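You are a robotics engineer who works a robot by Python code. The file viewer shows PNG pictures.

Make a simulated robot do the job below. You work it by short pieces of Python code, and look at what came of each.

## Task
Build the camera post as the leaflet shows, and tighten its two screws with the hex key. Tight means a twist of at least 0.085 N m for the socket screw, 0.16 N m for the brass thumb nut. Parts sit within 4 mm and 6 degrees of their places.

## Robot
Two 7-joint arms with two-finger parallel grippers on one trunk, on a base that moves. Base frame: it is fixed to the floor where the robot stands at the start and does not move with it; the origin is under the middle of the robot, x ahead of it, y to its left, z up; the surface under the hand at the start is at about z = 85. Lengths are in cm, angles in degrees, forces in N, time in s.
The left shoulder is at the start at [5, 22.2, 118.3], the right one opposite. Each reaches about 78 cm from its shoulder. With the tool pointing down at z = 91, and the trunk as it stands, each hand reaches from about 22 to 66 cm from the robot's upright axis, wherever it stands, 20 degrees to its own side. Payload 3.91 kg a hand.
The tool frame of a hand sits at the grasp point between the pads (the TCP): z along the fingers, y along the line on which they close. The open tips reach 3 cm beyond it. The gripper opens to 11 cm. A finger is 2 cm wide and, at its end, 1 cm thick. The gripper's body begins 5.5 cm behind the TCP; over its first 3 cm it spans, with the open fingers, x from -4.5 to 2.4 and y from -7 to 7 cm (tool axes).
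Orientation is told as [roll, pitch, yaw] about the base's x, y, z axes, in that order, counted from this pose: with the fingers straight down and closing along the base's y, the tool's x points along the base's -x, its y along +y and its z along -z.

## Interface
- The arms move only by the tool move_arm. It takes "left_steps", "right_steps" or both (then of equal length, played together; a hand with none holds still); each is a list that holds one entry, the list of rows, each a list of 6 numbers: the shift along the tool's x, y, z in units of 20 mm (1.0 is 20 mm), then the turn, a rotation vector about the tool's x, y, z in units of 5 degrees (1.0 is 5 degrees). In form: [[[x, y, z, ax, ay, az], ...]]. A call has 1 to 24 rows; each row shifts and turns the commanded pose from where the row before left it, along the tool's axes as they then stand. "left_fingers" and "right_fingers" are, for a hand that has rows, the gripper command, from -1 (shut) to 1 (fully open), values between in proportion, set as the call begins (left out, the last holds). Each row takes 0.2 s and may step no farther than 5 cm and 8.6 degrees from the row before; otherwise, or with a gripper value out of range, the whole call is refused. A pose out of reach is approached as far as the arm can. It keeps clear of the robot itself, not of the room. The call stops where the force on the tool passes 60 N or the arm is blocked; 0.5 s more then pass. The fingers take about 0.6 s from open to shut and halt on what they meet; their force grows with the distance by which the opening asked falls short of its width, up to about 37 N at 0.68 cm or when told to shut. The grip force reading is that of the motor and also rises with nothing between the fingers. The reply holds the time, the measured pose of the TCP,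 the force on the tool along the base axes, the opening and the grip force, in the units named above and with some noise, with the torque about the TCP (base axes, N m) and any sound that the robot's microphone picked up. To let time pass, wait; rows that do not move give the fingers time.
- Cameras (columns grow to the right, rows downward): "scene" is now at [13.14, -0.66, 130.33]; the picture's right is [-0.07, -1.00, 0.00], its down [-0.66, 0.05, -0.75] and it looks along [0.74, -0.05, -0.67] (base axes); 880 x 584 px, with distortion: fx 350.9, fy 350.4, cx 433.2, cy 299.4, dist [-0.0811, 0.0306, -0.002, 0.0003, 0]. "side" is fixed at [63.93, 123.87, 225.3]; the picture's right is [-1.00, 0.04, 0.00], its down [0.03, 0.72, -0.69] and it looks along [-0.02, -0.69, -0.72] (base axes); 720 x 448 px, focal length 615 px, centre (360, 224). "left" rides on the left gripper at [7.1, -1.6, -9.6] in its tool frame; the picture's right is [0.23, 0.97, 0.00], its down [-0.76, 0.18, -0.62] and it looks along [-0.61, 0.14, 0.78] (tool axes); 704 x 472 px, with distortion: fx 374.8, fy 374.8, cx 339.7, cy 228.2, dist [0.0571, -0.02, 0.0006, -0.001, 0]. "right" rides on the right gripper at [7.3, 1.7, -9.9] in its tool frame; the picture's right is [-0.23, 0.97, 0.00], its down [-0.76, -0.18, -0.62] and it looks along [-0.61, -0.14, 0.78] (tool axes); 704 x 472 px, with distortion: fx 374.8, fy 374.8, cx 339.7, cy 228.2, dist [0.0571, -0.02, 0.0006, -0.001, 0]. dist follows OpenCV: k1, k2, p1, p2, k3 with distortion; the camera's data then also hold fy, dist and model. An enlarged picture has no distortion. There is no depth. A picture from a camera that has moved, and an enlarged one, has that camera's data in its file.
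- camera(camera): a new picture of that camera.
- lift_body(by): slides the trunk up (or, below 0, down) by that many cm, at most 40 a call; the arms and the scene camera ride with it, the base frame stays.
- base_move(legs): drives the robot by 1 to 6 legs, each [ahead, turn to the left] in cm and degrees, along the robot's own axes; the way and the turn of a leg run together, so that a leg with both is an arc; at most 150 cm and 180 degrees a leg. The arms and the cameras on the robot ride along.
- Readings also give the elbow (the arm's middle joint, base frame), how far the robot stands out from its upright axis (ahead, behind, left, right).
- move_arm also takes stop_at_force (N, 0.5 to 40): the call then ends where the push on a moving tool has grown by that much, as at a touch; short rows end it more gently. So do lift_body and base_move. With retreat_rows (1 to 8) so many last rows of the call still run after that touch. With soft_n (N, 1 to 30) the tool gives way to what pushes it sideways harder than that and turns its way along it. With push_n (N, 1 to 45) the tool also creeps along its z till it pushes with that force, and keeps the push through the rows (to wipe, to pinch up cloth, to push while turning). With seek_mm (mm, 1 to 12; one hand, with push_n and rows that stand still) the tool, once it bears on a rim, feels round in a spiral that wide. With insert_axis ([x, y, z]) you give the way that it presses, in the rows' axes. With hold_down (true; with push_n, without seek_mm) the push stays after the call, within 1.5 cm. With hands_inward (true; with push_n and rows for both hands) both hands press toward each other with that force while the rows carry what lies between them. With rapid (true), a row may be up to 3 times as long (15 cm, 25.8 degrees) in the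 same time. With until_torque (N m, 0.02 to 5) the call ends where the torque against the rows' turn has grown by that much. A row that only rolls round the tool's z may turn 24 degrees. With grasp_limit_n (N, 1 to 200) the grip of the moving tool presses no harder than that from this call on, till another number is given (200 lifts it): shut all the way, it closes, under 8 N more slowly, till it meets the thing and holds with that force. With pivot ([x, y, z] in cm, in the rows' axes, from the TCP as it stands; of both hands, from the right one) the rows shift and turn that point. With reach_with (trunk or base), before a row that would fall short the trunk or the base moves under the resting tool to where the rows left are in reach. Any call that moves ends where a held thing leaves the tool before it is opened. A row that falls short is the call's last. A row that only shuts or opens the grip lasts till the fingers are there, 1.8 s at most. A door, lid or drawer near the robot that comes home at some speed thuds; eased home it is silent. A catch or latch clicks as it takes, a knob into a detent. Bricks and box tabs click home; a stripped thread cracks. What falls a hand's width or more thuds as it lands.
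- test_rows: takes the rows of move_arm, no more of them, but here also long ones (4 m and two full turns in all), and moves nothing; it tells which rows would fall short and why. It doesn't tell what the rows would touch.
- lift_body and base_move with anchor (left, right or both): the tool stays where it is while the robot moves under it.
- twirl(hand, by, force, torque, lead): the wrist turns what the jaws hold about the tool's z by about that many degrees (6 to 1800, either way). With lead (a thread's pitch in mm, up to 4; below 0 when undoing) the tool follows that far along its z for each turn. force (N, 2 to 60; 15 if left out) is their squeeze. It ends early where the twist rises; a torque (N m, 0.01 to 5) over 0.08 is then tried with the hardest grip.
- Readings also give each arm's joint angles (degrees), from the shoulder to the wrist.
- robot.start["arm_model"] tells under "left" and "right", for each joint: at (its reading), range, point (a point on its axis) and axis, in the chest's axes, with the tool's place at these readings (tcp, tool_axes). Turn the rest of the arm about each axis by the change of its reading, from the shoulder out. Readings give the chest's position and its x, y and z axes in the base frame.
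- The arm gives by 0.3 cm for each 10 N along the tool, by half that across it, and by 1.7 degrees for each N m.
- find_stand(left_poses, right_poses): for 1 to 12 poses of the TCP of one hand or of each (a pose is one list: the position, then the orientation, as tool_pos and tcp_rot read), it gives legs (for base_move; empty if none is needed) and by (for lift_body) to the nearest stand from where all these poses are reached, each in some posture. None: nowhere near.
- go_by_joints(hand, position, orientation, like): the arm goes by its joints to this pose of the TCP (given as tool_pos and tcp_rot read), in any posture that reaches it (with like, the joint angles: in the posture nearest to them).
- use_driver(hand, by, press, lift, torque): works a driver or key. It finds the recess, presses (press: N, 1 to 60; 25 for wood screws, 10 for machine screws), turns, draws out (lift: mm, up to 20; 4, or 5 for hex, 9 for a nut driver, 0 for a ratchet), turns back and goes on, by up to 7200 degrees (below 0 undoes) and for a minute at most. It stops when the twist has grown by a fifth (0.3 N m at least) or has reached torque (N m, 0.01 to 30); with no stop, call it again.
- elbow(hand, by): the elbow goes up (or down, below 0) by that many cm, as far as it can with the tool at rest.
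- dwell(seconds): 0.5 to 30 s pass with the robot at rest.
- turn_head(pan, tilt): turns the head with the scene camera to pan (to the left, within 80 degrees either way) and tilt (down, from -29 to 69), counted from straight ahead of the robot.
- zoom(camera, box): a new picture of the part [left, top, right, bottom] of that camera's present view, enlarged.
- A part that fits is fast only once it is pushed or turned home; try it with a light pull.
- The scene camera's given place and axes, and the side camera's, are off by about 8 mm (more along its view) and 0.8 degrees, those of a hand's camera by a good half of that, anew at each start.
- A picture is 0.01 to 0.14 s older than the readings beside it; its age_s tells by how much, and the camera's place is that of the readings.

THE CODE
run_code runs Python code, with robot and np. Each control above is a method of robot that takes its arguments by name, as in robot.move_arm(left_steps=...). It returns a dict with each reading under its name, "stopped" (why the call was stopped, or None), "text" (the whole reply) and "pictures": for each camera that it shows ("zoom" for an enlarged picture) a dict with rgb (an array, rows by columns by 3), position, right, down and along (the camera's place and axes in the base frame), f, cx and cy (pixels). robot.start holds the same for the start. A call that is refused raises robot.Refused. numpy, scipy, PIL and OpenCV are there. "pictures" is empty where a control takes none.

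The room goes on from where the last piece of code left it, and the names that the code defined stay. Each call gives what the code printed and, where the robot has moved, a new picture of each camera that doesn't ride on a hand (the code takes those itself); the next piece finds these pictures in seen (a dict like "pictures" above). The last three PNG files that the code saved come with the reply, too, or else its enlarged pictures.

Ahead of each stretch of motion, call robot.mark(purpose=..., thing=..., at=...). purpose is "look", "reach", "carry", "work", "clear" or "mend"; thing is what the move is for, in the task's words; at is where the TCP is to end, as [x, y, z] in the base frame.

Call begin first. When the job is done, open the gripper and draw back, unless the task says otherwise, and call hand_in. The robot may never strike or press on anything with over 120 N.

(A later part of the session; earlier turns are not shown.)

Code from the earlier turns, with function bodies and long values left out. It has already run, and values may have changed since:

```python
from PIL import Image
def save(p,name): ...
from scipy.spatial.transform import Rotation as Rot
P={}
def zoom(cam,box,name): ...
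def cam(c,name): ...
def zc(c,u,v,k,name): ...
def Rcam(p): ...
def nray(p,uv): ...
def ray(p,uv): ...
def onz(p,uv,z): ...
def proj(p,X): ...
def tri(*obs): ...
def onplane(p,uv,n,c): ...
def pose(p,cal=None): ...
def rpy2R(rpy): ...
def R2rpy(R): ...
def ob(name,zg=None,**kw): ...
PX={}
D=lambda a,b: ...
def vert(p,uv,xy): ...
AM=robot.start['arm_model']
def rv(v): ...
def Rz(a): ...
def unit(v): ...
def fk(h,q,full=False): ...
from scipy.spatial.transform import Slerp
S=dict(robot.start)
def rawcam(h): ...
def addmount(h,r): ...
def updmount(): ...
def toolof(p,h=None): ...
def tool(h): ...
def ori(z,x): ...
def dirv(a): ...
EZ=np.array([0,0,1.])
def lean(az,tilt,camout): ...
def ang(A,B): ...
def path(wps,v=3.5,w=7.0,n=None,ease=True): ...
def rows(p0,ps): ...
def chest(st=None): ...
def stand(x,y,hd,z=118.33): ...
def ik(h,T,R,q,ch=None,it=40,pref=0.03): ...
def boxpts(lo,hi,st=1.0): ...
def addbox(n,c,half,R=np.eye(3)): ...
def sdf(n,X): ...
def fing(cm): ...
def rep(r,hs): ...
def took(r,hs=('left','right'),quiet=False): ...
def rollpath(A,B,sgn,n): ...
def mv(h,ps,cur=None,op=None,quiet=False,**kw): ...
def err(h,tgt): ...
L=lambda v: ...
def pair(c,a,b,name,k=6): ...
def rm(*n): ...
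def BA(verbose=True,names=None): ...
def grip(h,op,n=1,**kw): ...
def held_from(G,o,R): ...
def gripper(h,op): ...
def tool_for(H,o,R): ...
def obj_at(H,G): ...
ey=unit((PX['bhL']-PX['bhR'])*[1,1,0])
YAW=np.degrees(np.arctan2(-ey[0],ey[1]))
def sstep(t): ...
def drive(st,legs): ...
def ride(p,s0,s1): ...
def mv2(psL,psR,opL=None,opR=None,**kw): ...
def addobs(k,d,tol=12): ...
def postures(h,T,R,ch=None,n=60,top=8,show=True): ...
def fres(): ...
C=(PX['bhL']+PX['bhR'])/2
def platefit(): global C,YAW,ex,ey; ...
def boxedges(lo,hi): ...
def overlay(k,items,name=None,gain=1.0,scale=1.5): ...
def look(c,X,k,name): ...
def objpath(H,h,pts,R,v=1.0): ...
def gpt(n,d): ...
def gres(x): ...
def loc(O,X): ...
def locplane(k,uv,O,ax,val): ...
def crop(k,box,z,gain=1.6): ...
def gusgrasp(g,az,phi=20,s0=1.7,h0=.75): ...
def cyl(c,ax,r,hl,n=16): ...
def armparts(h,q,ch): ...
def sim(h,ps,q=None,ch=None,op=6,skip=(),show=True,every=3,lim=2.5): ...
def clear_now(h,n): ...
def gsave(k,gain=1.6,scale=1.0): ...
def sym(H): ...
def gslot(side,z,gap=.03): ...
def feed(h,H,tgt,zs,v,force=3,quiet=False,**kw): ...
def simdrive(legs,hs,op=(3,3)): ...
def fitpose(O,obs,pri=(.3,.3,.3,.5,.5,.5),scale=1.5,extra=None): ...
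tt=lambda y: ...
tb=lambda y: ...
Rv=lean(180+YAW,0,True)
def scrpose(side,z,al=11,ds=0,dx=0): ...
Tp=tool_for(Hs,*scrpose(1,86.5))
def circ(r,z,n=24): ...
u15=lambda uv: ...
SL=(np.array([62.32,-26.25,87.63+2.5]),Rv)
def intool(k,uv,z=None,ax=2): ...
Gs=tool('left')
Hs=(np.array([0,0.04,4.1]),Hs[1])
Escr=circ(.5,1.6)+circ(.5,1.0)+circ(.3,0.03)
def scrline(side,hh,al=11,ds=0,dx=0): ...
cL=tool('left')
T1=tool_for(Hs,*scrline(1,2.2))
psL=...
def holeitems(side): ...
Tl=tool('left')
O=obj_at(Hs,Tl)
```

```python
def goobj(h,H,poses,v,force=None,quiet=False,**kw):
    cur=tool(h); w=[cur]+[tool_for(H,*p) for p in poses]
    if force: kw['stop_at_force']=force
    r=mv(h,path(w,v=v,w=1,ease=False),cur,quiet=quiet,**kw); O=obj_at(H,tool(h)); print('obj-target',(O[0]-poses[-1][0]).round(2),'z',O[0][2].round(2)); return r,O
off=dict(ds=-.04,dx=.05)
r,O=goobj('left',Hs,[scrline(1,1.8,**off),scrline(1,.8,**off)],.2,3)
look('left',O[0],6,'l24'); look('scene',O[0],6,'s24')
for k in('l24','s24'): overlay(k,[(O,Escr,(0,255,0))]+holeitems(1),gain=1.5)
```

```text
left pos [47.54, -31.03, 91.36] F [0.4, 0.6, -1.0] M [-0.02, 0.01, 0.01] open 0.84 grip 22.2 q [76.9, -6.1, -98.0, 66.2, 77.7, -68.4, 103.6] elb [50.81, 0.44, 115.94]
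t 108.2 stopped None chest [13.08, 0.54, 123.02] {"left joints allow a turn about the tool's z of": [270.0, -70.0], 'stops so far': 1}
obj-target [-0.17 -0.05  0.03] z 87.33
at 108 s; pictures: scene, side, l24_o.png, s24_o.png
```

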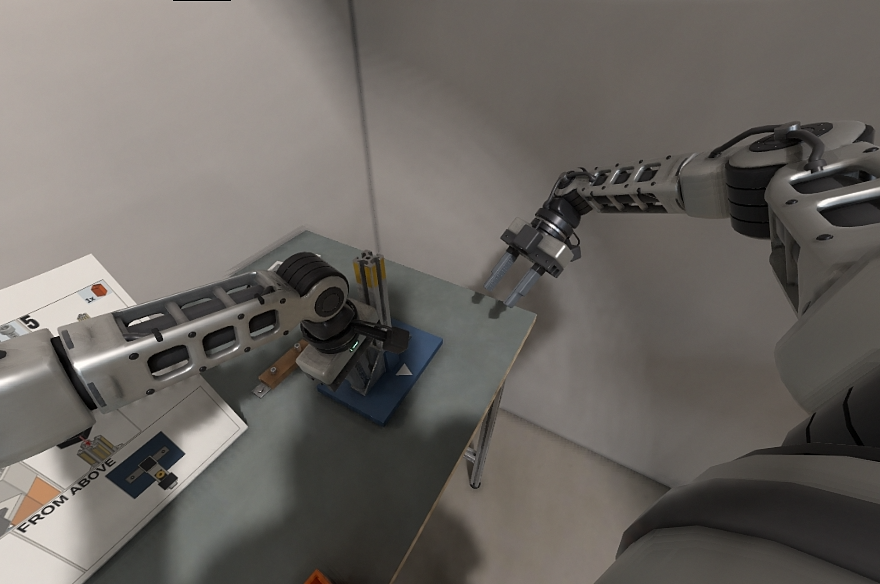

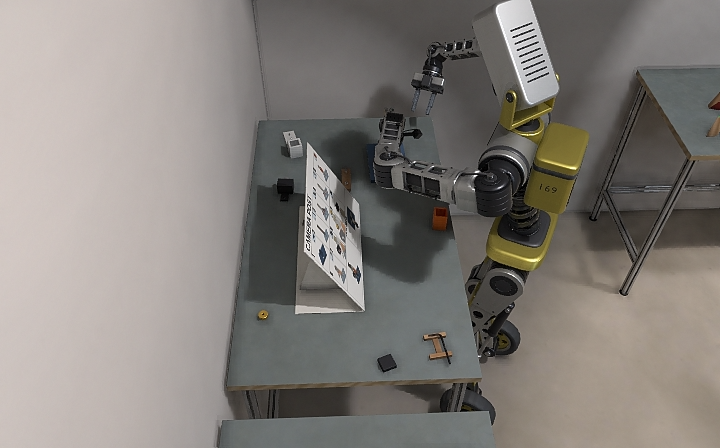

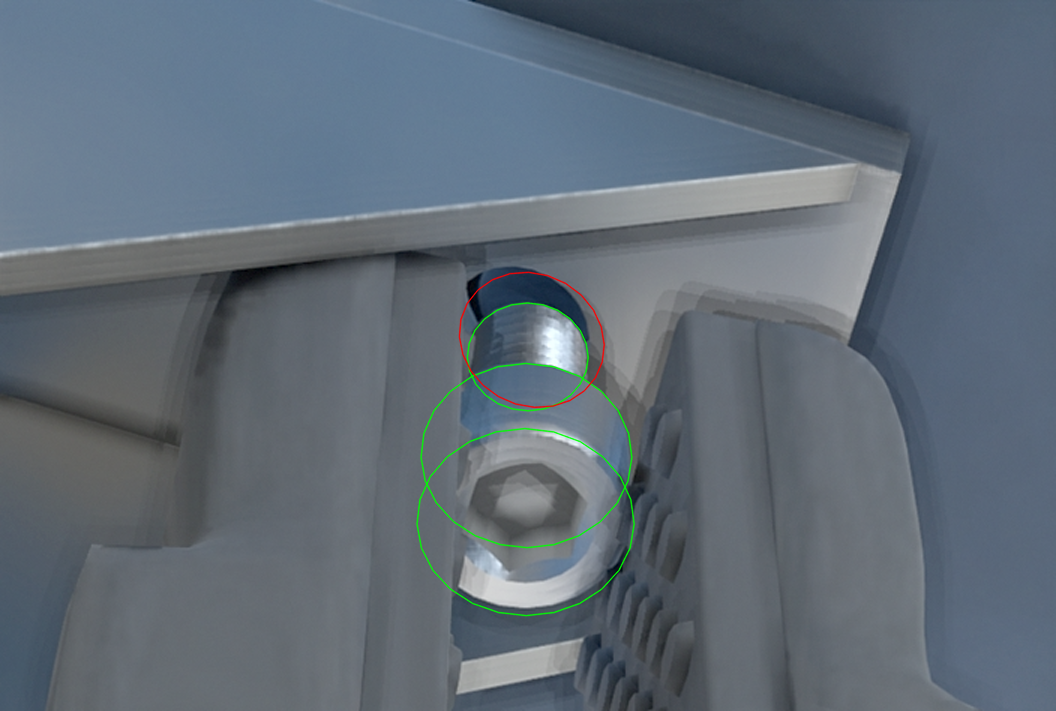

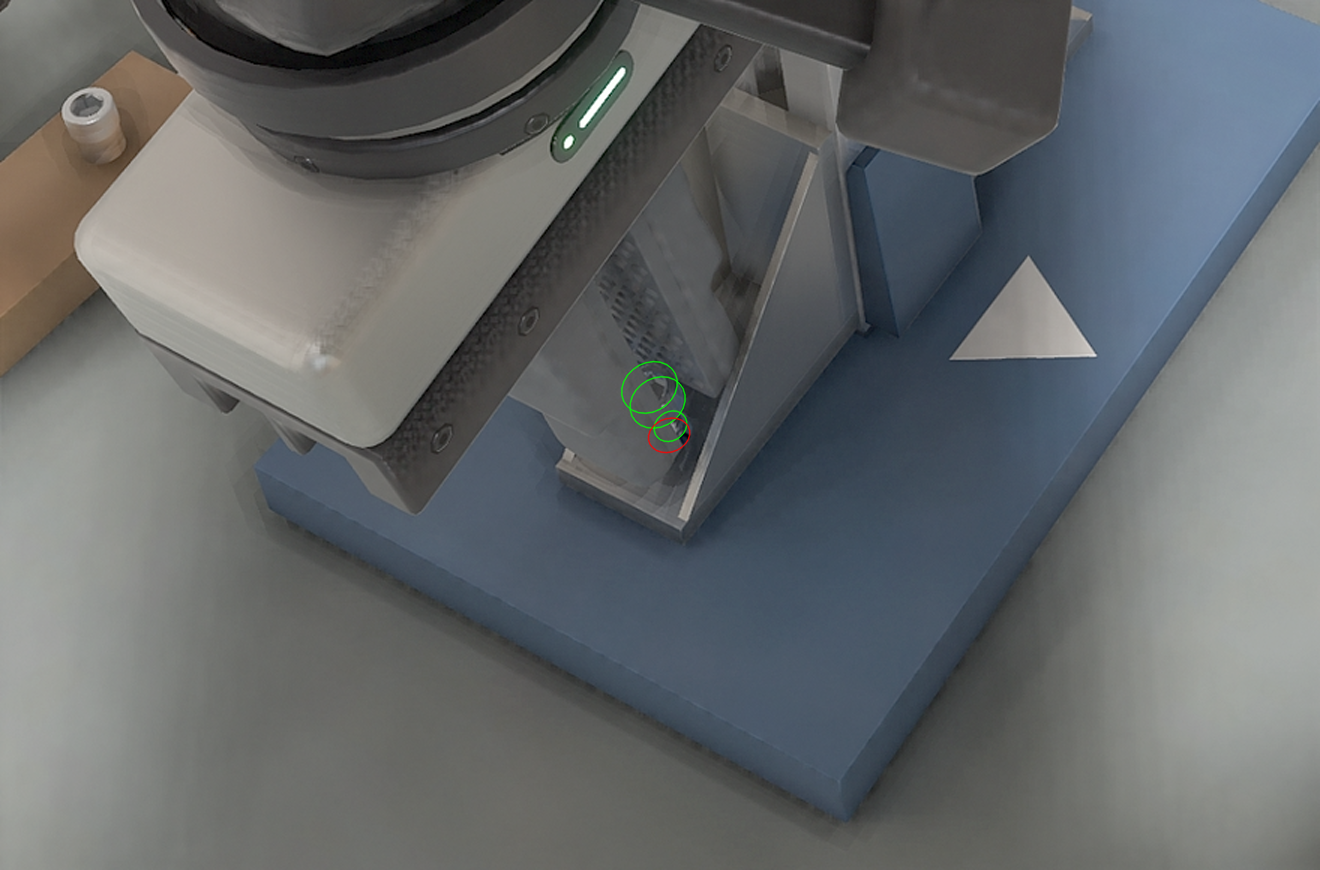

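```python
def rel(h,steps,op=None,quiet=False,**kw):
    "steps: list of tool-frame shifts in cm (and optional rotation in degrees)"
    rw=[[float(a)/2 for a in s[:3]]+[float(a)/5 for a in (list(s[3:]) or [0,0,0])] for s in steps]
    if op is not None: kw[h+'_fingers']=fing(op)
    return took(robot.move_arm(**{h+'_steps':[rw]},**kw),[h],quiet)
z0=S['left_tool_pos'][2]
r=rel('left',[(-.05,0,.05)]+[(0,0,.08)]*14,stop_at_force=2.5)
O=obj_at(Hs,tool('left')); print(O[0],S['left_tool_pos'][2]-z0)
look('left',O[0]+EZ*.8,6,'l25'); overlay('l25',[(O,Escr,(0,255,0))]+holeitems(1),gain=1.5)
```

```text
left pos [47.71, -31.31, 90.8] F [1.1, -3.1, -1.0] M [-0.05, -0.02, 0.01] open 0.88 grip 22.7 q [76.8, -6.6, -99.5, 65.1, 78.1, -66.6, 103.4] elb [50.67, 0.06, 116.07]
t 110.8 stopped stopped in row 10 (left hand): the force on the tool changed by as much as was asked; the commanded pose now lies on the row's line, as far along as the tool got chest [13.09, 0.52, 123.03] {"left joints allow a turn about the tool's z of": [270.0, -70.0], 'stops so far': 1, 'stopped in row 10 (left hand)': "the force on the tool changed by as much as was asked; the commanded pose now lies on the row's line, as far along as the tool got"}
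[ 47.672 -32.131  86.555] -0.5600000000000023
at 111 s; pictures: scene, side, l25_o.png
```

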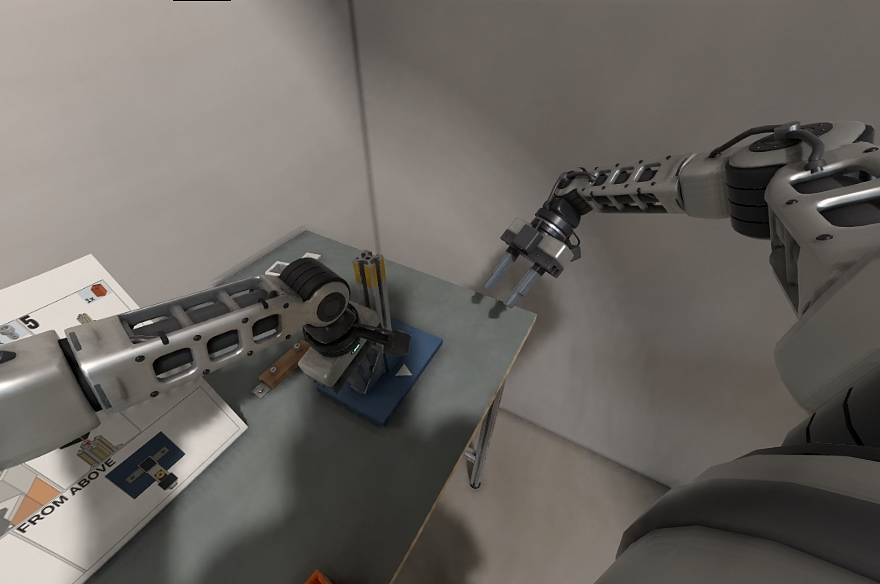

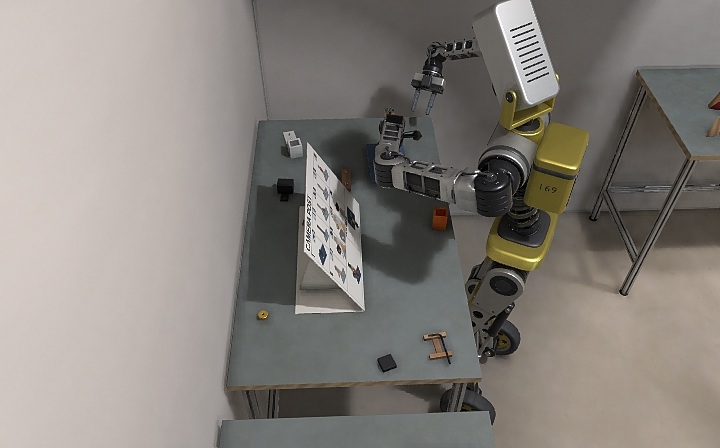

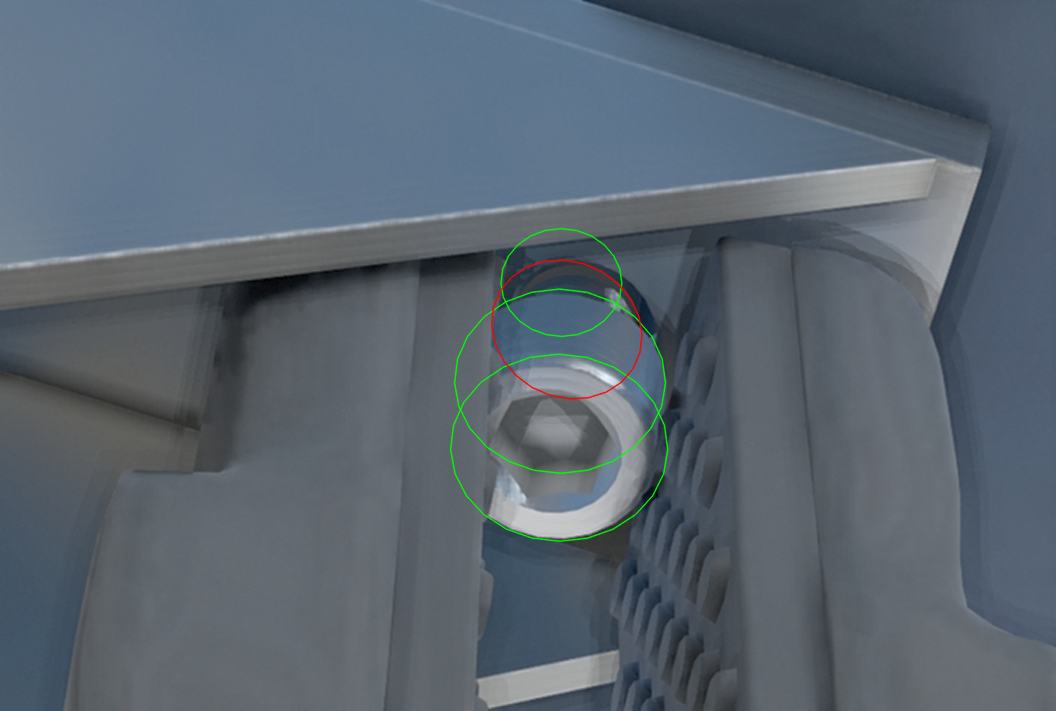

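```python
robot.mark(purpose='clear',thing='left screw',at=L(tool('left')[0]+[0,1,5]))
r=grip('left',2.0); 
Ou=(np.r_[C[:2]+ey[:2]*5.5,86.5],np.eye(3))
look('left',Ou[0]+EZ*1.0,6,'l26'); overlay('l26',[(Ou,Escr,(0,255,0))]+holeitems(1),gain=1.5)
```

```text
left pos [47.57, -31.17, 90.68] F [0.7, 0.6, -0.5] M [-0.01, 0.0, -0.03] open 1.98 grip 0.0 q [76.7, -6.7, -99.4, 65.0, 78.4, -67.0, 103.3] elb [50.67, 0.06, 116.07]
t 111.3 stopped None chest [13.08, 0.55, 123.03] {'left_mean force': [0.43, -0.99, 0.01], 'right_mean force': [-0.28, 0.14, -0.3], "left joints allow a turn about the tool's z of": [270.0, -70.0], 'stops so far': 1}
at 111 s; pictures: scene, side, l26_o.png
```

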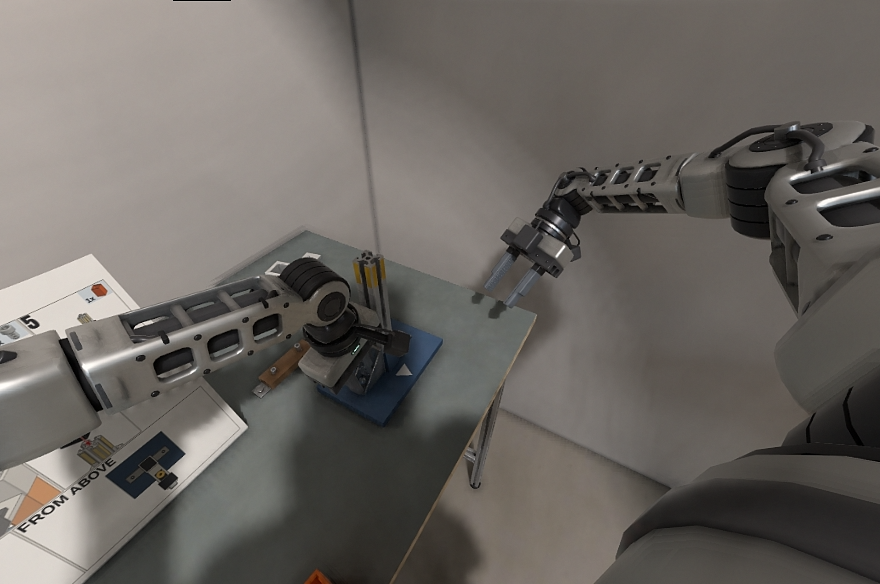

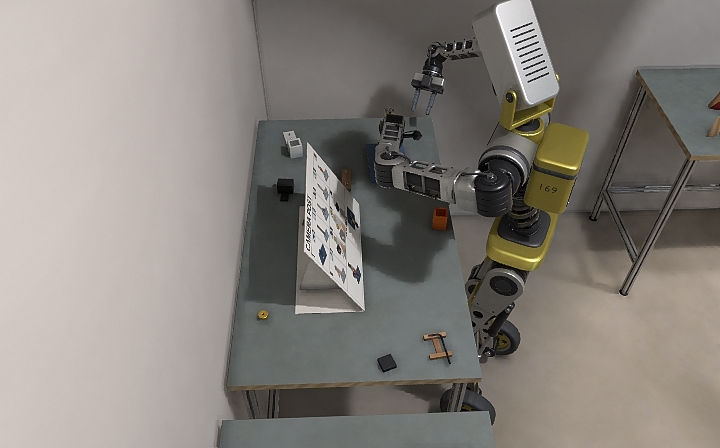

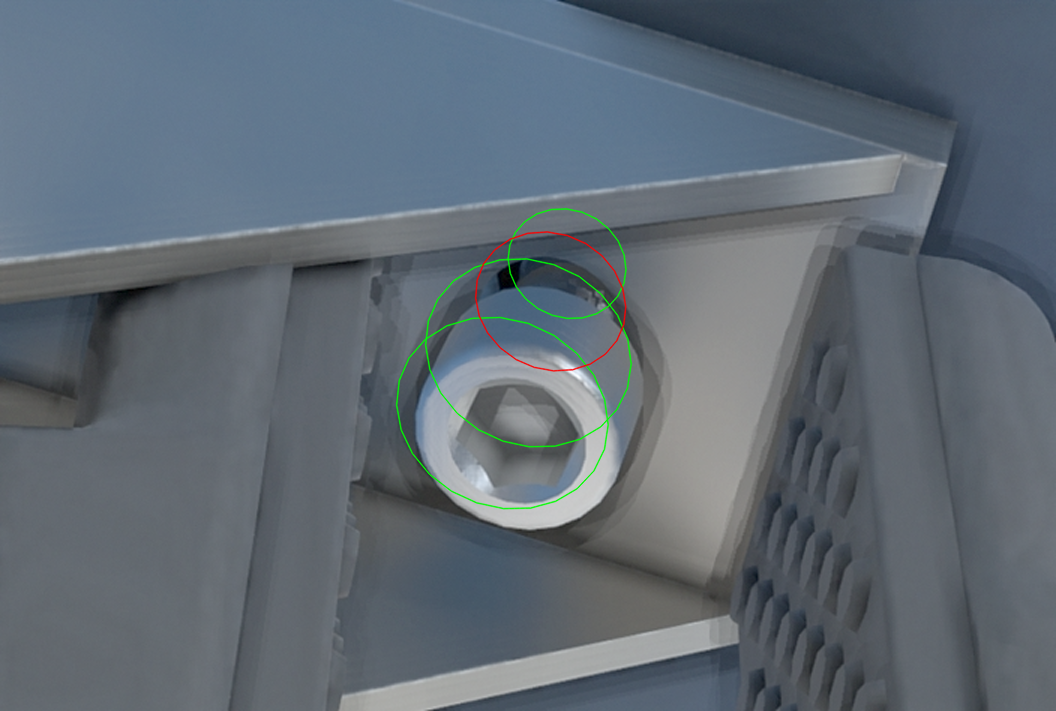

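```python
zk=86.1+.25
for k,pts in(('l4_key',[(133,423),(230,350),(390,238),(500,152),(527,95),(485,25)]),('s_key',[(148,388),(380,343),(560,313),(640,235),(657,180)]),('d_key',[(570,294),(541,199),(520,135),(470,123),(440,126)])):
    print(k,np.array([onz(P[k],uv,zk)[:2] for uv in pts]).round(2).tolist())
print('rest',[PX[n].round(2) for n in('k1','k2','k3','k4')],[onz(P['l4_key'],uv,86.1).round(2) for uv in[(82,213),(127,169),(321,342),(276,375)]],[onz(P['l4_key'],uv,85.4).round(2) for uv in[(206,216),(256,258),(481,77),(430,19)]])
Image.fromarray(np.hstack([crop('l4_key',(90,330,250,460),5),crop('s_key',(120,320,280,450),5)])).save('t1.png')
```

```text
l4_key [[37.35, 42.5], [37.69, 39.93], [38.0, 36.44], [38.35, 34.34], [39.06, 33.64], [40.66, 33.71]]
s_key [[37.44, 42.75], [38.13, 38.18], [38.56, 34.45], [40.47, 33.6], [41.97, 33.93]]
d_key [[37.37, 42.35], [37.98, 37.62], [38.47, 34.32], [40.6, 33.61], [41.95, 33.72]]
rest [array([42.97, 34.56, 86.1 ]), array([43.17, 33.38, 86.09]), array([37.27, 32.56, 86.1 ]), array([37.12, 33.68, 86.09])] [array([42.15, 40.42, 86.1 ]), array([42.32, 39.31, 86.1 ]), array([36.44, 38.53, 86.1 ]), array([36.27, 39.62, 86.1 ])] [array([40.08, 38.92, 85.4 ]), array([38.6 , 38.68, 85.4 ]), array([39.23, 34.07, 85.4 ]), array([40.77, 34.31, 85.4 ])]
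at 111 s; pictures: t1.png
```

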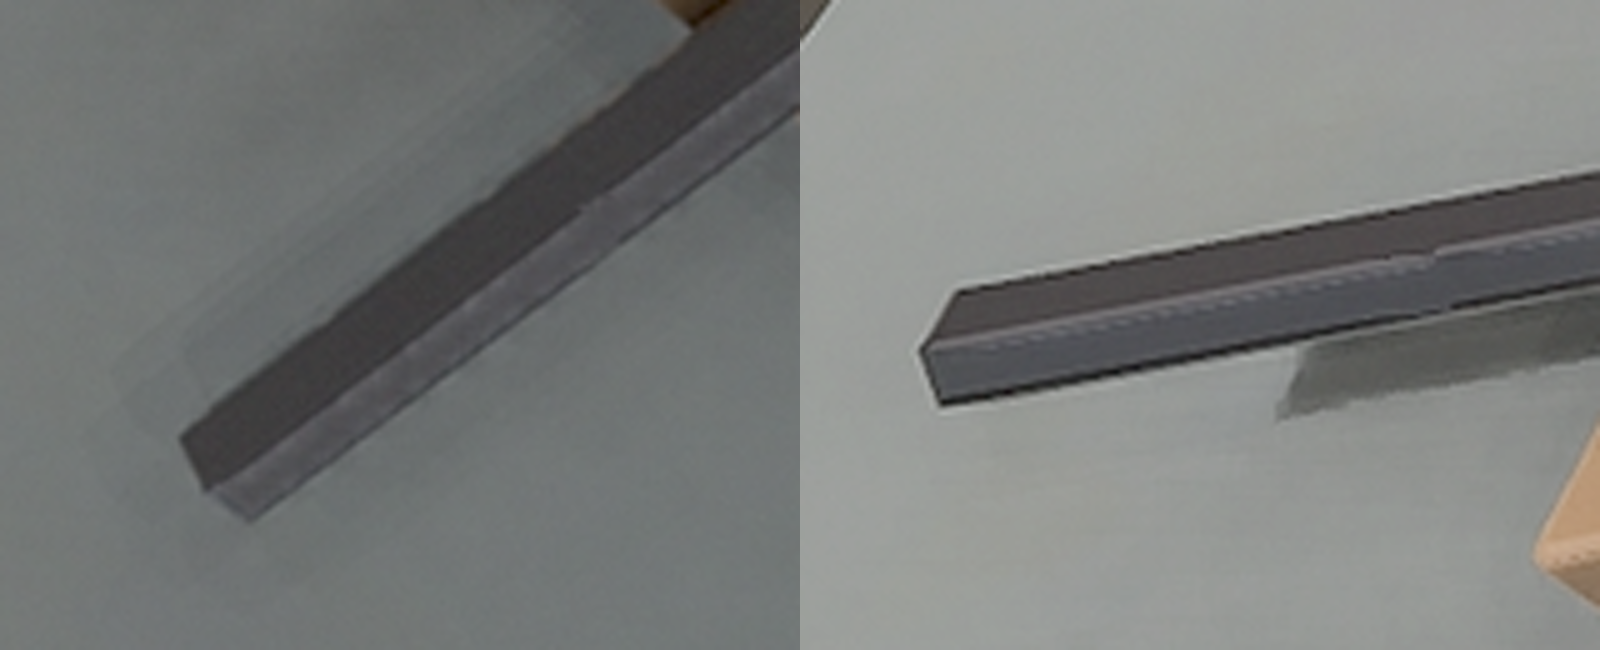

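```python
KA=97.5; ku=dirv(KA); Kb=np.array([38.6,33.35,86.35]); KT=25
Rk=lean(KA+180,90-KT,False); Gk=(Kb+ku*3.2+EZ*.2-3*Rk[:,2],Rk)
# key frame: origin at the tip, z toward the bend, x toward the wrist side
Hk=held_from(Gk,Kb+ku*9.28,ori(-ku,EZ)); print(Gk[0],Hk)
keypts=np.vstack([np.c_[np.zeros(20),np.zeros(20),np.linspace(0,9.5,20)],np.c_[np.zeros(8),np.linspace(0,3.4,8)*np.sign((ori(-ku,EZ)[:,1])[0]),np.full(8,9.3)]])
def keypose(side,th,z,dxy=(0,0)): return np.r_[C[:2]+side*ey[:2]*5.5+dxy,z],Rz(YAW+side*90+th)
def stroke(side,a,b,z=87.6): return [tool_for(Hk,*keypose(side,t,z)) for t in np.linspace(a,b,int(abs(b-a)/10)+1)]
def evalseq(h,ps,q,ch,op=.5,skip=('gusRb','gusLb','table','plate')):
    q=np.array(q,float); g=gripper(h,op); rg=np.array(AM[h]['range']); mm=(999,); dm=(99,); em=0; q0=None
    for i,(T,R) in enumerate(ps):
        q,e=ik(h,T,R,q,ch,it=60); em=max(em,e); m=np.minimum(q-rg[:,0],rg[:,1]-q); mm=min(mm,(round(m.min()),int(m.argmin())+1))
        parts,_=armparts(h,q,ch)
        for k,(X,r) in parts.items():
            for n in('post','leaf','sleeve'): dm=min(dm,(round(float((sdf(n,X)-r).min()),1),k,n))
    return q,round(em,1),mm,dm
for st in[(13,.5,-27),(13,.5,-15),(13,.5,-5),(13,.5,5),(8,0,5),(13,.5,15)]:
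    ch=stand(*st,122.5); out=[]
    for side,a,b in((1,60,-60),(1,40,-80),(-1,60,-60),(-1,80,-40),(-1,40,-80)):
        ps=stroke(side,a,b); best=None
        for m,q in postures('right',*ps[len(ps)//2],ch,n=14,show=False)[:4]:
            if q[0]<20 or q[5]<0: continue
            q1,e1,m1,d1=evalseq('right',ps[len(ps)//2::-1],q,ch); q2,e2,m2,d2=evalseq('right',ps,q1,ch)
            c=(-max(e1,e2),min(m1,m2),min(d1,d2),q.round(0).tolist())
            if best is None or c>best: best=c
        print(st,side,a,b,best)
    print('key',[(round(m),q.round(0).tolist()) for m,q in postures('right',*Gk,ch,n=20,show=False)[:3]])
```

```text
[38.537 33.827 87.818] (array([ 2.388, -0.   ,  8.595]), array([[ 0.906, -0.   , -0.423],
       [ 0.   , -1.   ,  0.   ],
       [-0.423, -0.   , -0.906]]))
(13, 0.5, -27) 1 60 -60 (np.float64(-0.0), (4, 6), (4.5, 'fore', 'post'), [63.0, 22.0, -74.0, 99.0, -134.0, 115.0, -53.0])
(13, 0.5, -27) 1 40 -80 (np.float64(-0.0), (10, 6), (4.2, 'fore', 'post'), [80.0, 20.0, -93.0, 90.0, -112.0, 106.0, -28.0])
(13, 0.5, -27) -1 60 -60 (np.float64(-0.0), (14, 6), (6.2, 'fore', 'post'), [82.0, 40.0, -93.0, 62.0, -67.0, 83.0, 80.0])
(13, 0.5, -27) -1 80 -40 (np.float64(-0.0), (18, 6), (5.3, 'fore', 'post'), [90.0, 31.0, -113.0, 52.0, -54.0, 86.0, 56.0])
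(13, 0.5, -27) -1 40 -80 (np.float64(-0.0), (1, 2), (6.1, 'fore', 'post'), [103.0, -16.0, 131.0, 73.0, 78.0, 80.0, 30.0])
key []
(13, 0.5, -15) 1 60 -60 (np.float64(-0.0), (11, 6), (4.5, 'fore', 'post'), [78.0, 40.0, -93.0, 111.0, -117.0, 104.0, -36.0])
(13, 0.5, -15) 1 40 -80 (np.float64(-0.0), (19, 4), (4.7, 'fore', 'post'), [95.0, 34.0, -113.0, 103.0, -98.0, 93.0, -17.0])
(13, 0.5, -15) -1 60 -60 (np.float64(-0.0), (14, 6), (7.1, 'fore', 'post'), [76.0, 62.0, -86.0, 78.0, -69.0, 81.0, 84.0])
(13, 0.5, -15) -1 80 -40 (np.float64(-0.0), (8, 6), (5.1, 'fore', 'post'), [62.0, 53.0, -61.0, 70.0, -84.0, 100.0, 68.0])
(13, 0.5, -15) -1 40 -80 (np.float64(-0.0), (0, 7), (7.3, 'drum', 'post'), [76.0, 69.0, -89.0, 87.0, -70.0, 71.0, 104.0])
key []
(13, 0.5, -5) 1 60 -60 (np.float64(-0.0), (8, 4), (5.6, 'fore', 'post'), [112.0, 44.0, -136.0, 120.0, -102.0, 79.0, -22.0])
(13, 0.5, -5) 1 40 -80 (np.float64(-0.0), (11, 4), (4.7, 'fore', 'post'), [95.0, 49.0, -114.0, 113.0, -100.0, 95.0, -12.0])
(13, 0.5, -5) -1 60 -60 (np.float64(-0.0), (15, 3), (8.0, 'fore', 'post'), [112.0, 77.0, -134.0, 87.0, -57.0, 70.0, 80.0])
(13, 0.5, -5) -1 80 -40 (np.float64(-0.0), (23, 3), (6.6, 'fore', 'post'), [103.0, 71.0, -125.0, 81.0, -58.0, 79.0, 63.0])
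(13, 0.5, -5) -1 40 -80 (np.float64(-0.0), (14, 2), (5.1, 'fore', 'post'), [92.0, -4.0, 109.0, 94.0, 95.0, 96.0, 12.0])
key [(1, [39.0, -22.0, -91.0, 58.0, 85.0, -24.0, 130.0]), (1, [38.0, -22.0, -89.0, 58.0, -97.0, 26.0, -51.0])]
(13, 0.5, 5) 1 60 -60 (np.float64(-0.0), (1, 4), (3.8, 'fore', 'post'), [61.0, 70.0, -78.0, 129.0, -119.0, 106.0, -29.0])
(13, 0.5, 5) 1 40 -80 None
(13, 0.5, 5) -1 60 -60 (np.float64(-0.0), (24, 2), (6.0, 'fore', 'post'), [97.0, 11.0, 112.0, 93.0, 81.0, 91.0, -7.0])
(13, 0.5, 5) -1 80 -40 (np.float64(-0.0), (12, 6), (5.8, 'fore', 'post'), [53.0, 91.0, -70.0, 88.0, -65.0, 82.0, 65.0])
(13, 0.5, 5) -1 40 -80 (np.float64(-0.0), (16, 3), (7.7, 'fore', 'post'), [120.0, 24.0, 128.0, 100.0, 65.0, 65.0, 11.0])
key [(11, [36.0, -12.0, -83.0, 68.0, 66.0, -25.0, 145.0]), (10, [51.0, -13.0, -101.0, 68.0, -109.0, 11.0, -19.0]), (7, [62.0, -16.0, -115.0, 68.0, -1.0, -2.0, -110.0])]
(8, 0, 5) 1 60 -60 (np.float64(-3.4), (0, 2), (3.2, 'upper', 'sleeve'), [21.0, -17.0, 19.0, 118.0, 127.0, 115.0, -133.0])
(8, 0, 5) 1 40 -80 (np.float64(-0.0), (13, 4), (4.9, 'fore', 'post'), [100.0, 57.0, -120.0, 110.0, -99.0, 92.0, -14.0])
(8, 0, 5) -1 60 -60 (np.float64(-0.0), (18, 7), (7.7, 'fore', 'post'), [93.0, 87.0, -110.0, 84.0, -62.0, 75.0, 82.0])
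(8, 0, 5) -1 80 -40 (np.float64(-0.0), (16, 6), (5.9, 'fore', 'post'), [79.0, 81.0, -95.0, 77.0, -65.0, 85.0, 65.0])
(8, 0, 5) -1 40 -80 (np.float64(-0.0), (17, 6), (4.9, 'fore', 'post'), [91.0, 7.0, 108.0, 91.0, 95.0, 96.0, 14.0])
key [(8, [46.0, -15.0, -88.0, 57.0, 95.0, -21.0, 126.0]), (7, [58.0, -16.0, -107.0, 57.0, -45.0, 10.0, -72.0]), (5, [63.0, -18.0, -115.0, 57.0, -8.0, 8.0, -101.0])]
(13, 0.5, 15) 1 60 -60 None
(13, 0.5, 15) 1 40 -80 (np.float64(-2.3), (0, 4), (0.1, 'elbow', 'sleeve'), [23.0, -22.0, 39.0, 129.0, 116.0, 114.0, -130.0])
(13, 0.5, 15) -1 60 -60 (np.float64(-0.0), (3, 3), (8.7, 'fore', 'post'), [162.0, 54.0, 125.0, 96.0, 5.0, 50.0, 31.0])
(13, 0.5, 15) -1 80 -40 (np.float64(-0.0), (26, 6), (6.7, 'fore', 'post'), [98.0, 23.0, 111.0, 92.0, 71.0, 88.0, -26.0])
(13, 0.5, 15) -1 40 -80 (np.float64(-0.0), (20, 4), (7.8, 'fore', 'post'), [125.0, 36.0, 118.0, 102.0, 64.0, 65.0, 5.0])
key [(19, [58.0, -4.0, -107.0, 77.0, 9.0, -10.0, -125.0]), (19, [30.0, -4.0, -72.0, 77.0, -129.0, 28.0, -26.0]), (12, [51.0, -2.0, -99.0, 77.0, 34.0, -12.0, -160.0])]
at 111 s; pictures: none, as the robot has not moved
```

```python
addbox('sleeve',np.r_[((PX['vFL']+PX['vBR']+PX['vFR']+PX['vBL'])/4)[:2],88],[2,2,3],Rz(-7.7))
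def nowst():
    c,R=chest(); return np.array([c[0],c[1],np.degrees(np.arctan2(R[1,0],R[0,0]))])
cL=tool('left'); park=ride((np.array([28,40,108.]),lean(200,0,True)),np.zeros(3),nowst())
psL=path([cL,(cL[0]-cL[1][:,2]*5,cL[1]),(np.array([48.5,-20,101.]),cL[1]),(np.array([51,3,106.]),Slerp([0,1],Rot.from_matrix([cL[1],park[1]]))(.5).as_matrix()),park],v=4)
qL=sim('left',psL,op=2,skip=['gusLb'])
stK=simdrive([[0,37]],{'left':(park,qL),'right':(tool('right'),S['right_joint angles'])},op=(2,4.2)); chK=stand(*stK,123)
RvR=lean(YAW,0,True); SR=(np.r_[PX['scrR'][:2],90.13],RvR); w0=ride(tool('right'),nowst(),stK); print(w0[0])
q=sim('right',path([w0,(SR[0]+EZ*2.5,RvR),SR]),ch=chK,op=2.2,skip=['wood'],lim=4)
HsR=(np.array([0,0,4.1]),held_from(SR,np.zeros(3),np.eye(3))[1]); T1=tool_for(HsR,*scrline(-1,2.2)); T2=tool_for(HsR,*scrline(-1,0))
q=sim('right',path([SR,(SR[0]+EZ*3.5,RvR),(np.array([58,-44,95.]),T1[1]),(T1[0]+[2.5,-1.5,1.5],T1[1]),T1,T2]),q,chK,op=1,skip=['wood','gusRb'],lim=4)
```

```text
0 [ 47.6 -31.1  92.8] [ 79.  -6. -98.  67.  79. -69. 104.] elb [ 51.   1. 117.] err 0.00
3 [ 48.2 -22.9 100. ] [ 87.  12. -94.  94.  82. -75. 112.] elb [ 56.   8. 121.] err 0.00
6 [ 49.3 -11.4 103.4] [ 91.  33. -93. 116.  86. -79. 111.] elb [ 57.  19. 123.] err 0.00
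9 [ 50.6   0.3 105.6] [ 95.  56. -92. 131.  92. -84. 100.] elb [ 54.  31. 124.] err 0.00
12 [ 52.8  11.8 107.1] [ 98.  81. -91. 135.  96. -91.  78.] elb [ 47.  41. 124.] err 0.00
15 [ 55.7  22.3 107.9] [ 99.  98. -89. 129.  95. -98.  52.] elb [ 39.  46. 123.] err 0.00
16 [ 56.1  23.6 108. ] [ 99. 100. -89. 128.  95. -98.  49.] elb [ 38.  46. 123.] err 0.00
close: {('body', 'post'): (0.57, 0), ('fing', 'upr'): (2.41, 0), ('fing', 'post'): (2.41, 0), ('fing', 'gusL'): (-0.02, 0)} joint margin (9, 4, 11)
end [13.08   0.55  10.153] {('right', 'fing', 'gusR'): (2.9, [13.0, 1.0, -4.0]), ('right', 'fing', 'post'): (3.2, [13.0, 1.0, -4.0])}
[ 64.419 -32.216  95.932]
0 [ 64.3 -32.2  95.9] [  89.   63. -120.   58.  -29.   80.   62.] elb [ 41. -43. 122.] err 0.00
3 [ 63.5 -32.1  95.8] [  93.   63. -121.   63.  -41.   79.   53.] elb [ 41. -43. 123.] err 0.00
6 [ 62.9 -32.   95.4] [  97.   64. -123.   71.  -53.   76.   45.] elb [ 41. -43. 124.] err 0.00
9 [ 62.5 -31.9  94.6] [ 100.   65. -124.   80.  -66.   72.   39.] elb [ 40. -44. 124.] err 0.00
12 [ 62.3 -31.9  93.4] [ 101.   66. -125.   89.  -80.   66.   33.] elb [ 40. -44. 124.] err 0.00
15 [ 62.3 -31.9  90.1] [  96.   65. -126.   90.  -87.   60.   31.] elb [ 40. -44. 123.] err 0.00
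close: {('fing', 'table'): (2.13, 15)} joint margin (21, 3, 13)
0 [ 62.3 -31.9  92.3] [  99.   67. -125.   92.  -87.   64.   31.] elb [ 40. -44. 124.] err 0.00
3 [ 60.1 -40.1  94.9] [ 103.   81. -122.   87.  -79.   69.   11.] elb [ 34. -48. 123.] err 0.00
6 [ 52.3 -45.6  94.5] [ 105.   99. -121.   94.  -82.   73.    1.] elb [ 25. -50. 121.] err 0.00
9 [ 48.1 -43.7  90.5] [ 102.  104. -126.  102.  -86.   66.    4.] elb [ 22. -50. 121.] err 0.00
close: {('body', 'post'): (0.4, 9), ('fing', 'gusR'): (0.3, 9), ('fing', 'plate'): (0.79, 9), ('fing', 'upr'): (2.7, 9), ('fing', 'post'): (2.7, 9), ('ring', 'post'): (3.52, 9), ('fing', 'table'): (2.29, 9), ('drum', 'post'): (3.89, 9), ('block', 'post'): (3.89, 9)} joint margin (21, 3, 9)
at 111 s; pictures: none, as the robot has not moved
```

```python
zc_=cL[1][:,2]
psL=[(cL[0]-zc_*d,cL[1]) for d in(.5,1.3,2.5)]+path([(cL[0]-zc_*2.5,cL[1]),(cL[0]-zc_*5.5,cL[1]),(np.array([48.5,-20,101.]),cL[1]),(np.array([51,3,106.]),Slerp([0,1],Rot.from_matrix([cL[1],park[1]]))(.5).as_matrix()),park],v=4)
robot.mark(purpose='clear',thing='left screw',at=L(park[0]))
r=mv('left',psL,cL)
look('scene',Ou[0]+EZ*1,6,'s27'); overlay('s27',[(Ou,Escr,(0,255,0))],gain=1.4)
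if not r['stopped']:
    robot.mark(purpose='reach',thing='right screw',at=L(w0[0]))
    r=took(robot.base_move(legs=[[0,37]])); print(nowst())
    cR=tool('right'); aR=(SR[0]+EZ*1.6,RvR)
    if not r['stopped']:
        r=mv('right',path([cR,(SR[0]+EZ*2.8,RvR),aR],w=8),cR,op=2.2); print(err('right',aR))
        look('right',PX['scrR'],6,'r27'); overlay('r27',[((PX['scrR']-EZ*1.6,np.eye(3)),Escr[:48],(0,255,0))],gain=1.3)
```

```text
left pos [55.99, 23.61, 108.15] F [0.4, -0.3, 0.1] M [0.0, -0.02, 0.01] open 1.98 grip 0.0 q [93.5, 100.1, -83.4, 127.9, 95.8, -98.2, 48.1] elb [38.0, 45.72, 122.89]
t 115.6 stopped None chest [13.1, 0.36, 122.75] {"left joints allow a turn about the tool's z of": [220.0, -120.0], 'stops so far': 1}
left pos [33.52, 44.7, 108.05] F [-0.2, -0.5, 0.0] M [0.0, 0.0, 0.01] open 1.98 grip 0.0 q [93.3, 100.0, -83.3, 128.0, 95.7, -98.1, 48.8] elb [6.01, 51.66, 122.78]
right pos [64.19, -32.14, 95.94] F [0.8, 0.2, -0.8] M [0.02, 0.0, 0.01] open 4.23 grip 0.0 q [89.7, 63.9, -121.1, 58.3, -27.5, 78.9, 64.2] elb [40.73, -43.74, 121.47]
t 117.8 stopped None chest [13.11, 0.34, 122.75] {'stops so far': 1}
[13.11   0.34   9.997]
right pos [62.35, -31.83, 91.76] F [0.1, 0.1, 0.5] M [0.0, 0.01, -0.01] open 2.24 grip 0.1 q [96.9, 66.8, -122.2, 91.8, -87.9, 64.5, 31.8] elb [39.88, -44.58, 122.94]
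t 121.1 stopped None chest [13.07, 0.55, 122.55] {"right joints allow a turn about the tool's z of": [140.0, -200.0], 'stops so far': 1}
(array([ 0., -0.,  0.]), array([-0.12,  0.34,  0.22]))
at 121 s; pictures: scene, side, s27_o.png, r27_o.png
```

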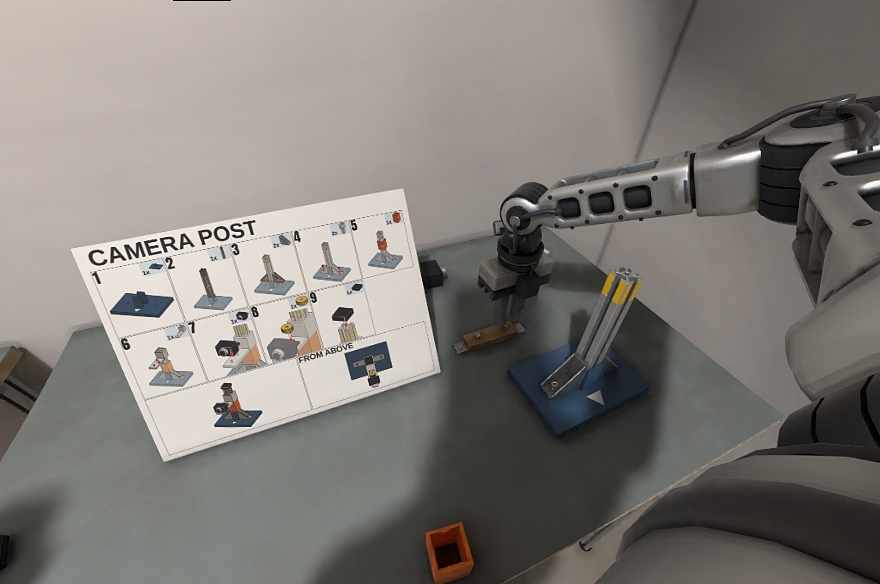

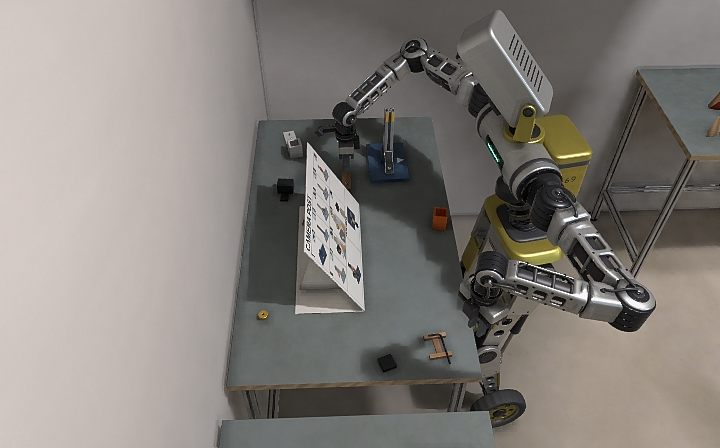

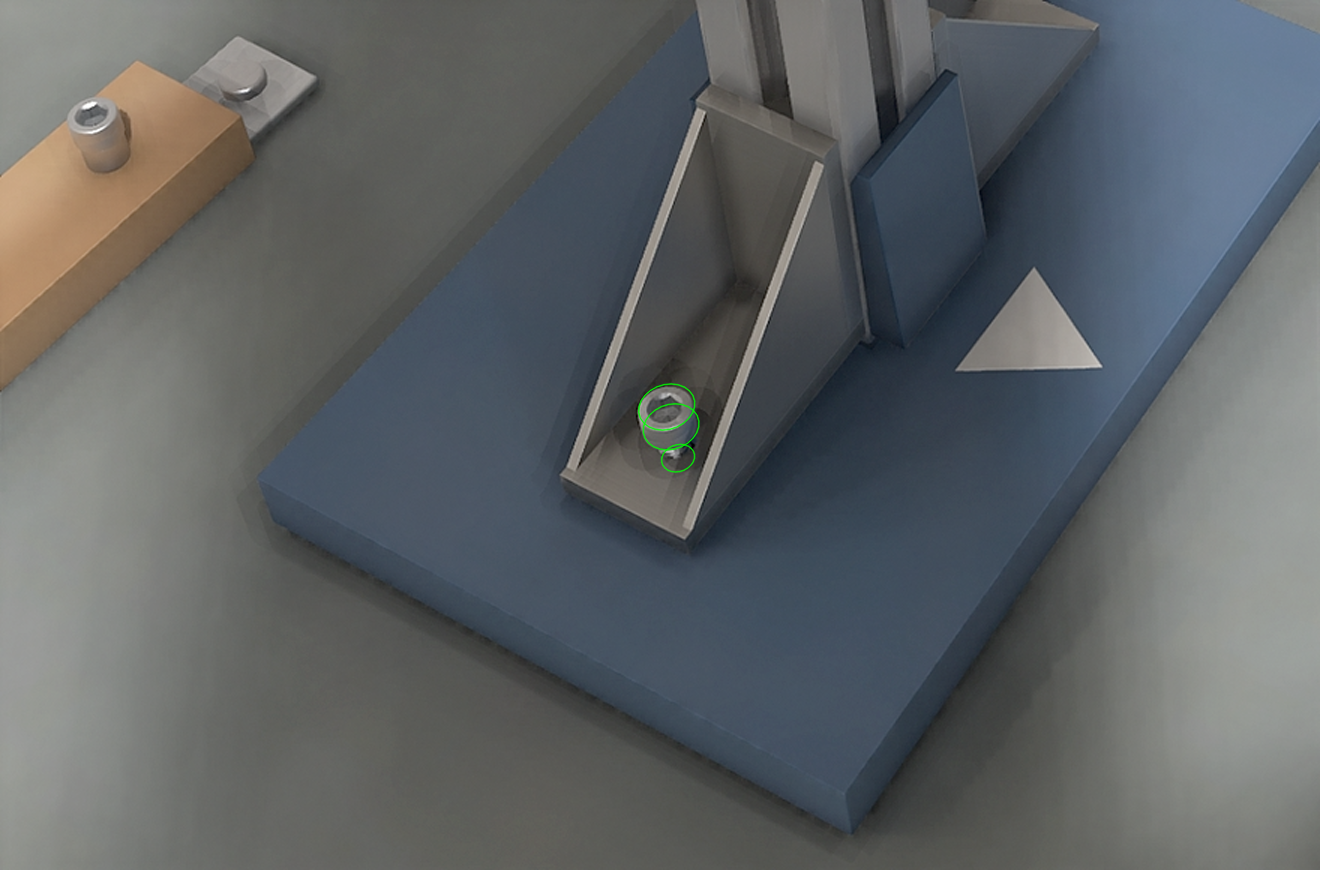

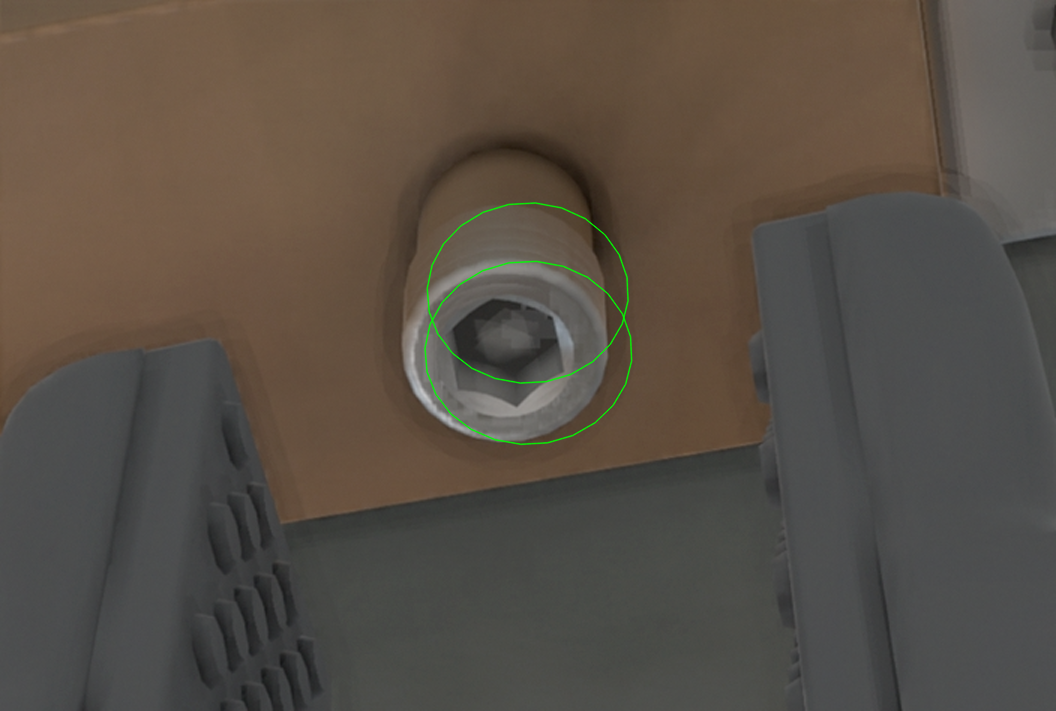

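```python
print(intool('r27',u15((505,351)),4.1))
robot.mark(purpose='reach',thing='right screw',at=L(SR[0]))
r=rel('right',[(0.01,-.06,.45),(0,-.04,.45),(0,0,.4),(0,0,.3)])
Tl=tool('right'); HsR=(np.array([0,0,4.1]),HsR[1]); look('right',Tl[0]+Tl[1]@[0,0,3],6,'r28'); overlay('r28',[(obj_at(HsR,Tl),Escr,(0,255,0))],gain=1.3)
r=grip('right',0,1,grasp_limit_n=18); Gs=tool('right')
T1=tool_for(HsR,*scrline(-1,2.2))
ps=[(Gs[0]+EZ*z,Gs[1]) for z in(.3,.7,1.2,1.9)]; ps+=path([ps[-1],(Gs[0]+[-.5,-2,4],Gs[1]),(np.array([57,-44,95.]),T1[1]),(T1[0]+[2.5,-1.3,1.8],T1[1]),(T1[0]+[0,-.2,.9],T1[1]),T1],v=2.5)
robot.mark(purpose='carry',thing='right screw',at=L(T2[0]))
if .7<r['right_opening']<1.1:
    r=mv('right',ps,Gs); print(err('right',T1))
    Tl=tool('right'); O=obj_at(HsR,Tl); look('right',O[0]-EZ*.5,5,'r29'); look('scene',O[0],6,'s29')
    for k in('r29','s29'): overlay(k,[(O,Escr,(0,255,0))]+holeitems(-1),gain=1.5)
```

```text
[ 0.058 -0.115  4.1  ]
right pos [62.34, -31.68, 90.09] F [0.2, 0.3, -0.7] M [-0.02, 0.0, 0.03] open 2.24 grip 0.1 q [94.6, 65.6, -122.4, 90.4, -88.1, 62.2, 31.9] elb [40.18, -44.2, 122.48]
t 122.2 stopped None chest [13.07, 0.56, 122.55] {"right joints allow a turn about the tool's z of": [140.0, -200.0], 'stops so far': 1}
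right pos [62.35, -31.72, 90.09] F [-0.2, -1.3, 0.3] M [-0.01, -0.02, 0.03] open 0.87 grip 16.3 q [94.6, 65.6, -122.4, 90.4, -88.1, 62.2, 31.9] elb [40.18, -44.2, 122.48]
t 123.2 stopped None chest [13.07, 0.55, 122.55] {'left_mean force': [-0.07, -0.13, -0.35], 'right_mean force': [0.2, -0.15, 0.01], "right joints allow a turn about the tool's z of": [140.0, -200.0], 'stops so far': 1}
right pos [48.2, -44.07, 92.77] F [0.5, -0.5, 0.3] M [-0.01, -0.01, 0.02] open 0.89 grip 15.7 q [98.0, 105.4, -117.2, 103.6, -85.5, 70.5, 4.2] elb [21.17, -50.25, 121.0]
t 126.8 stopped None chest [13.07, 0.56, 122.5] {"right joints allow a turn about the tool's z of": [160.0, -170.0], 'stops so far': 1}
(array([-0.17,  0.06,  0.06]), array([-0.07,  0.16,  0.19]))
at 127 s; pictures: scene, side, r28_o.png, r29_o.png, s29_o.png
```

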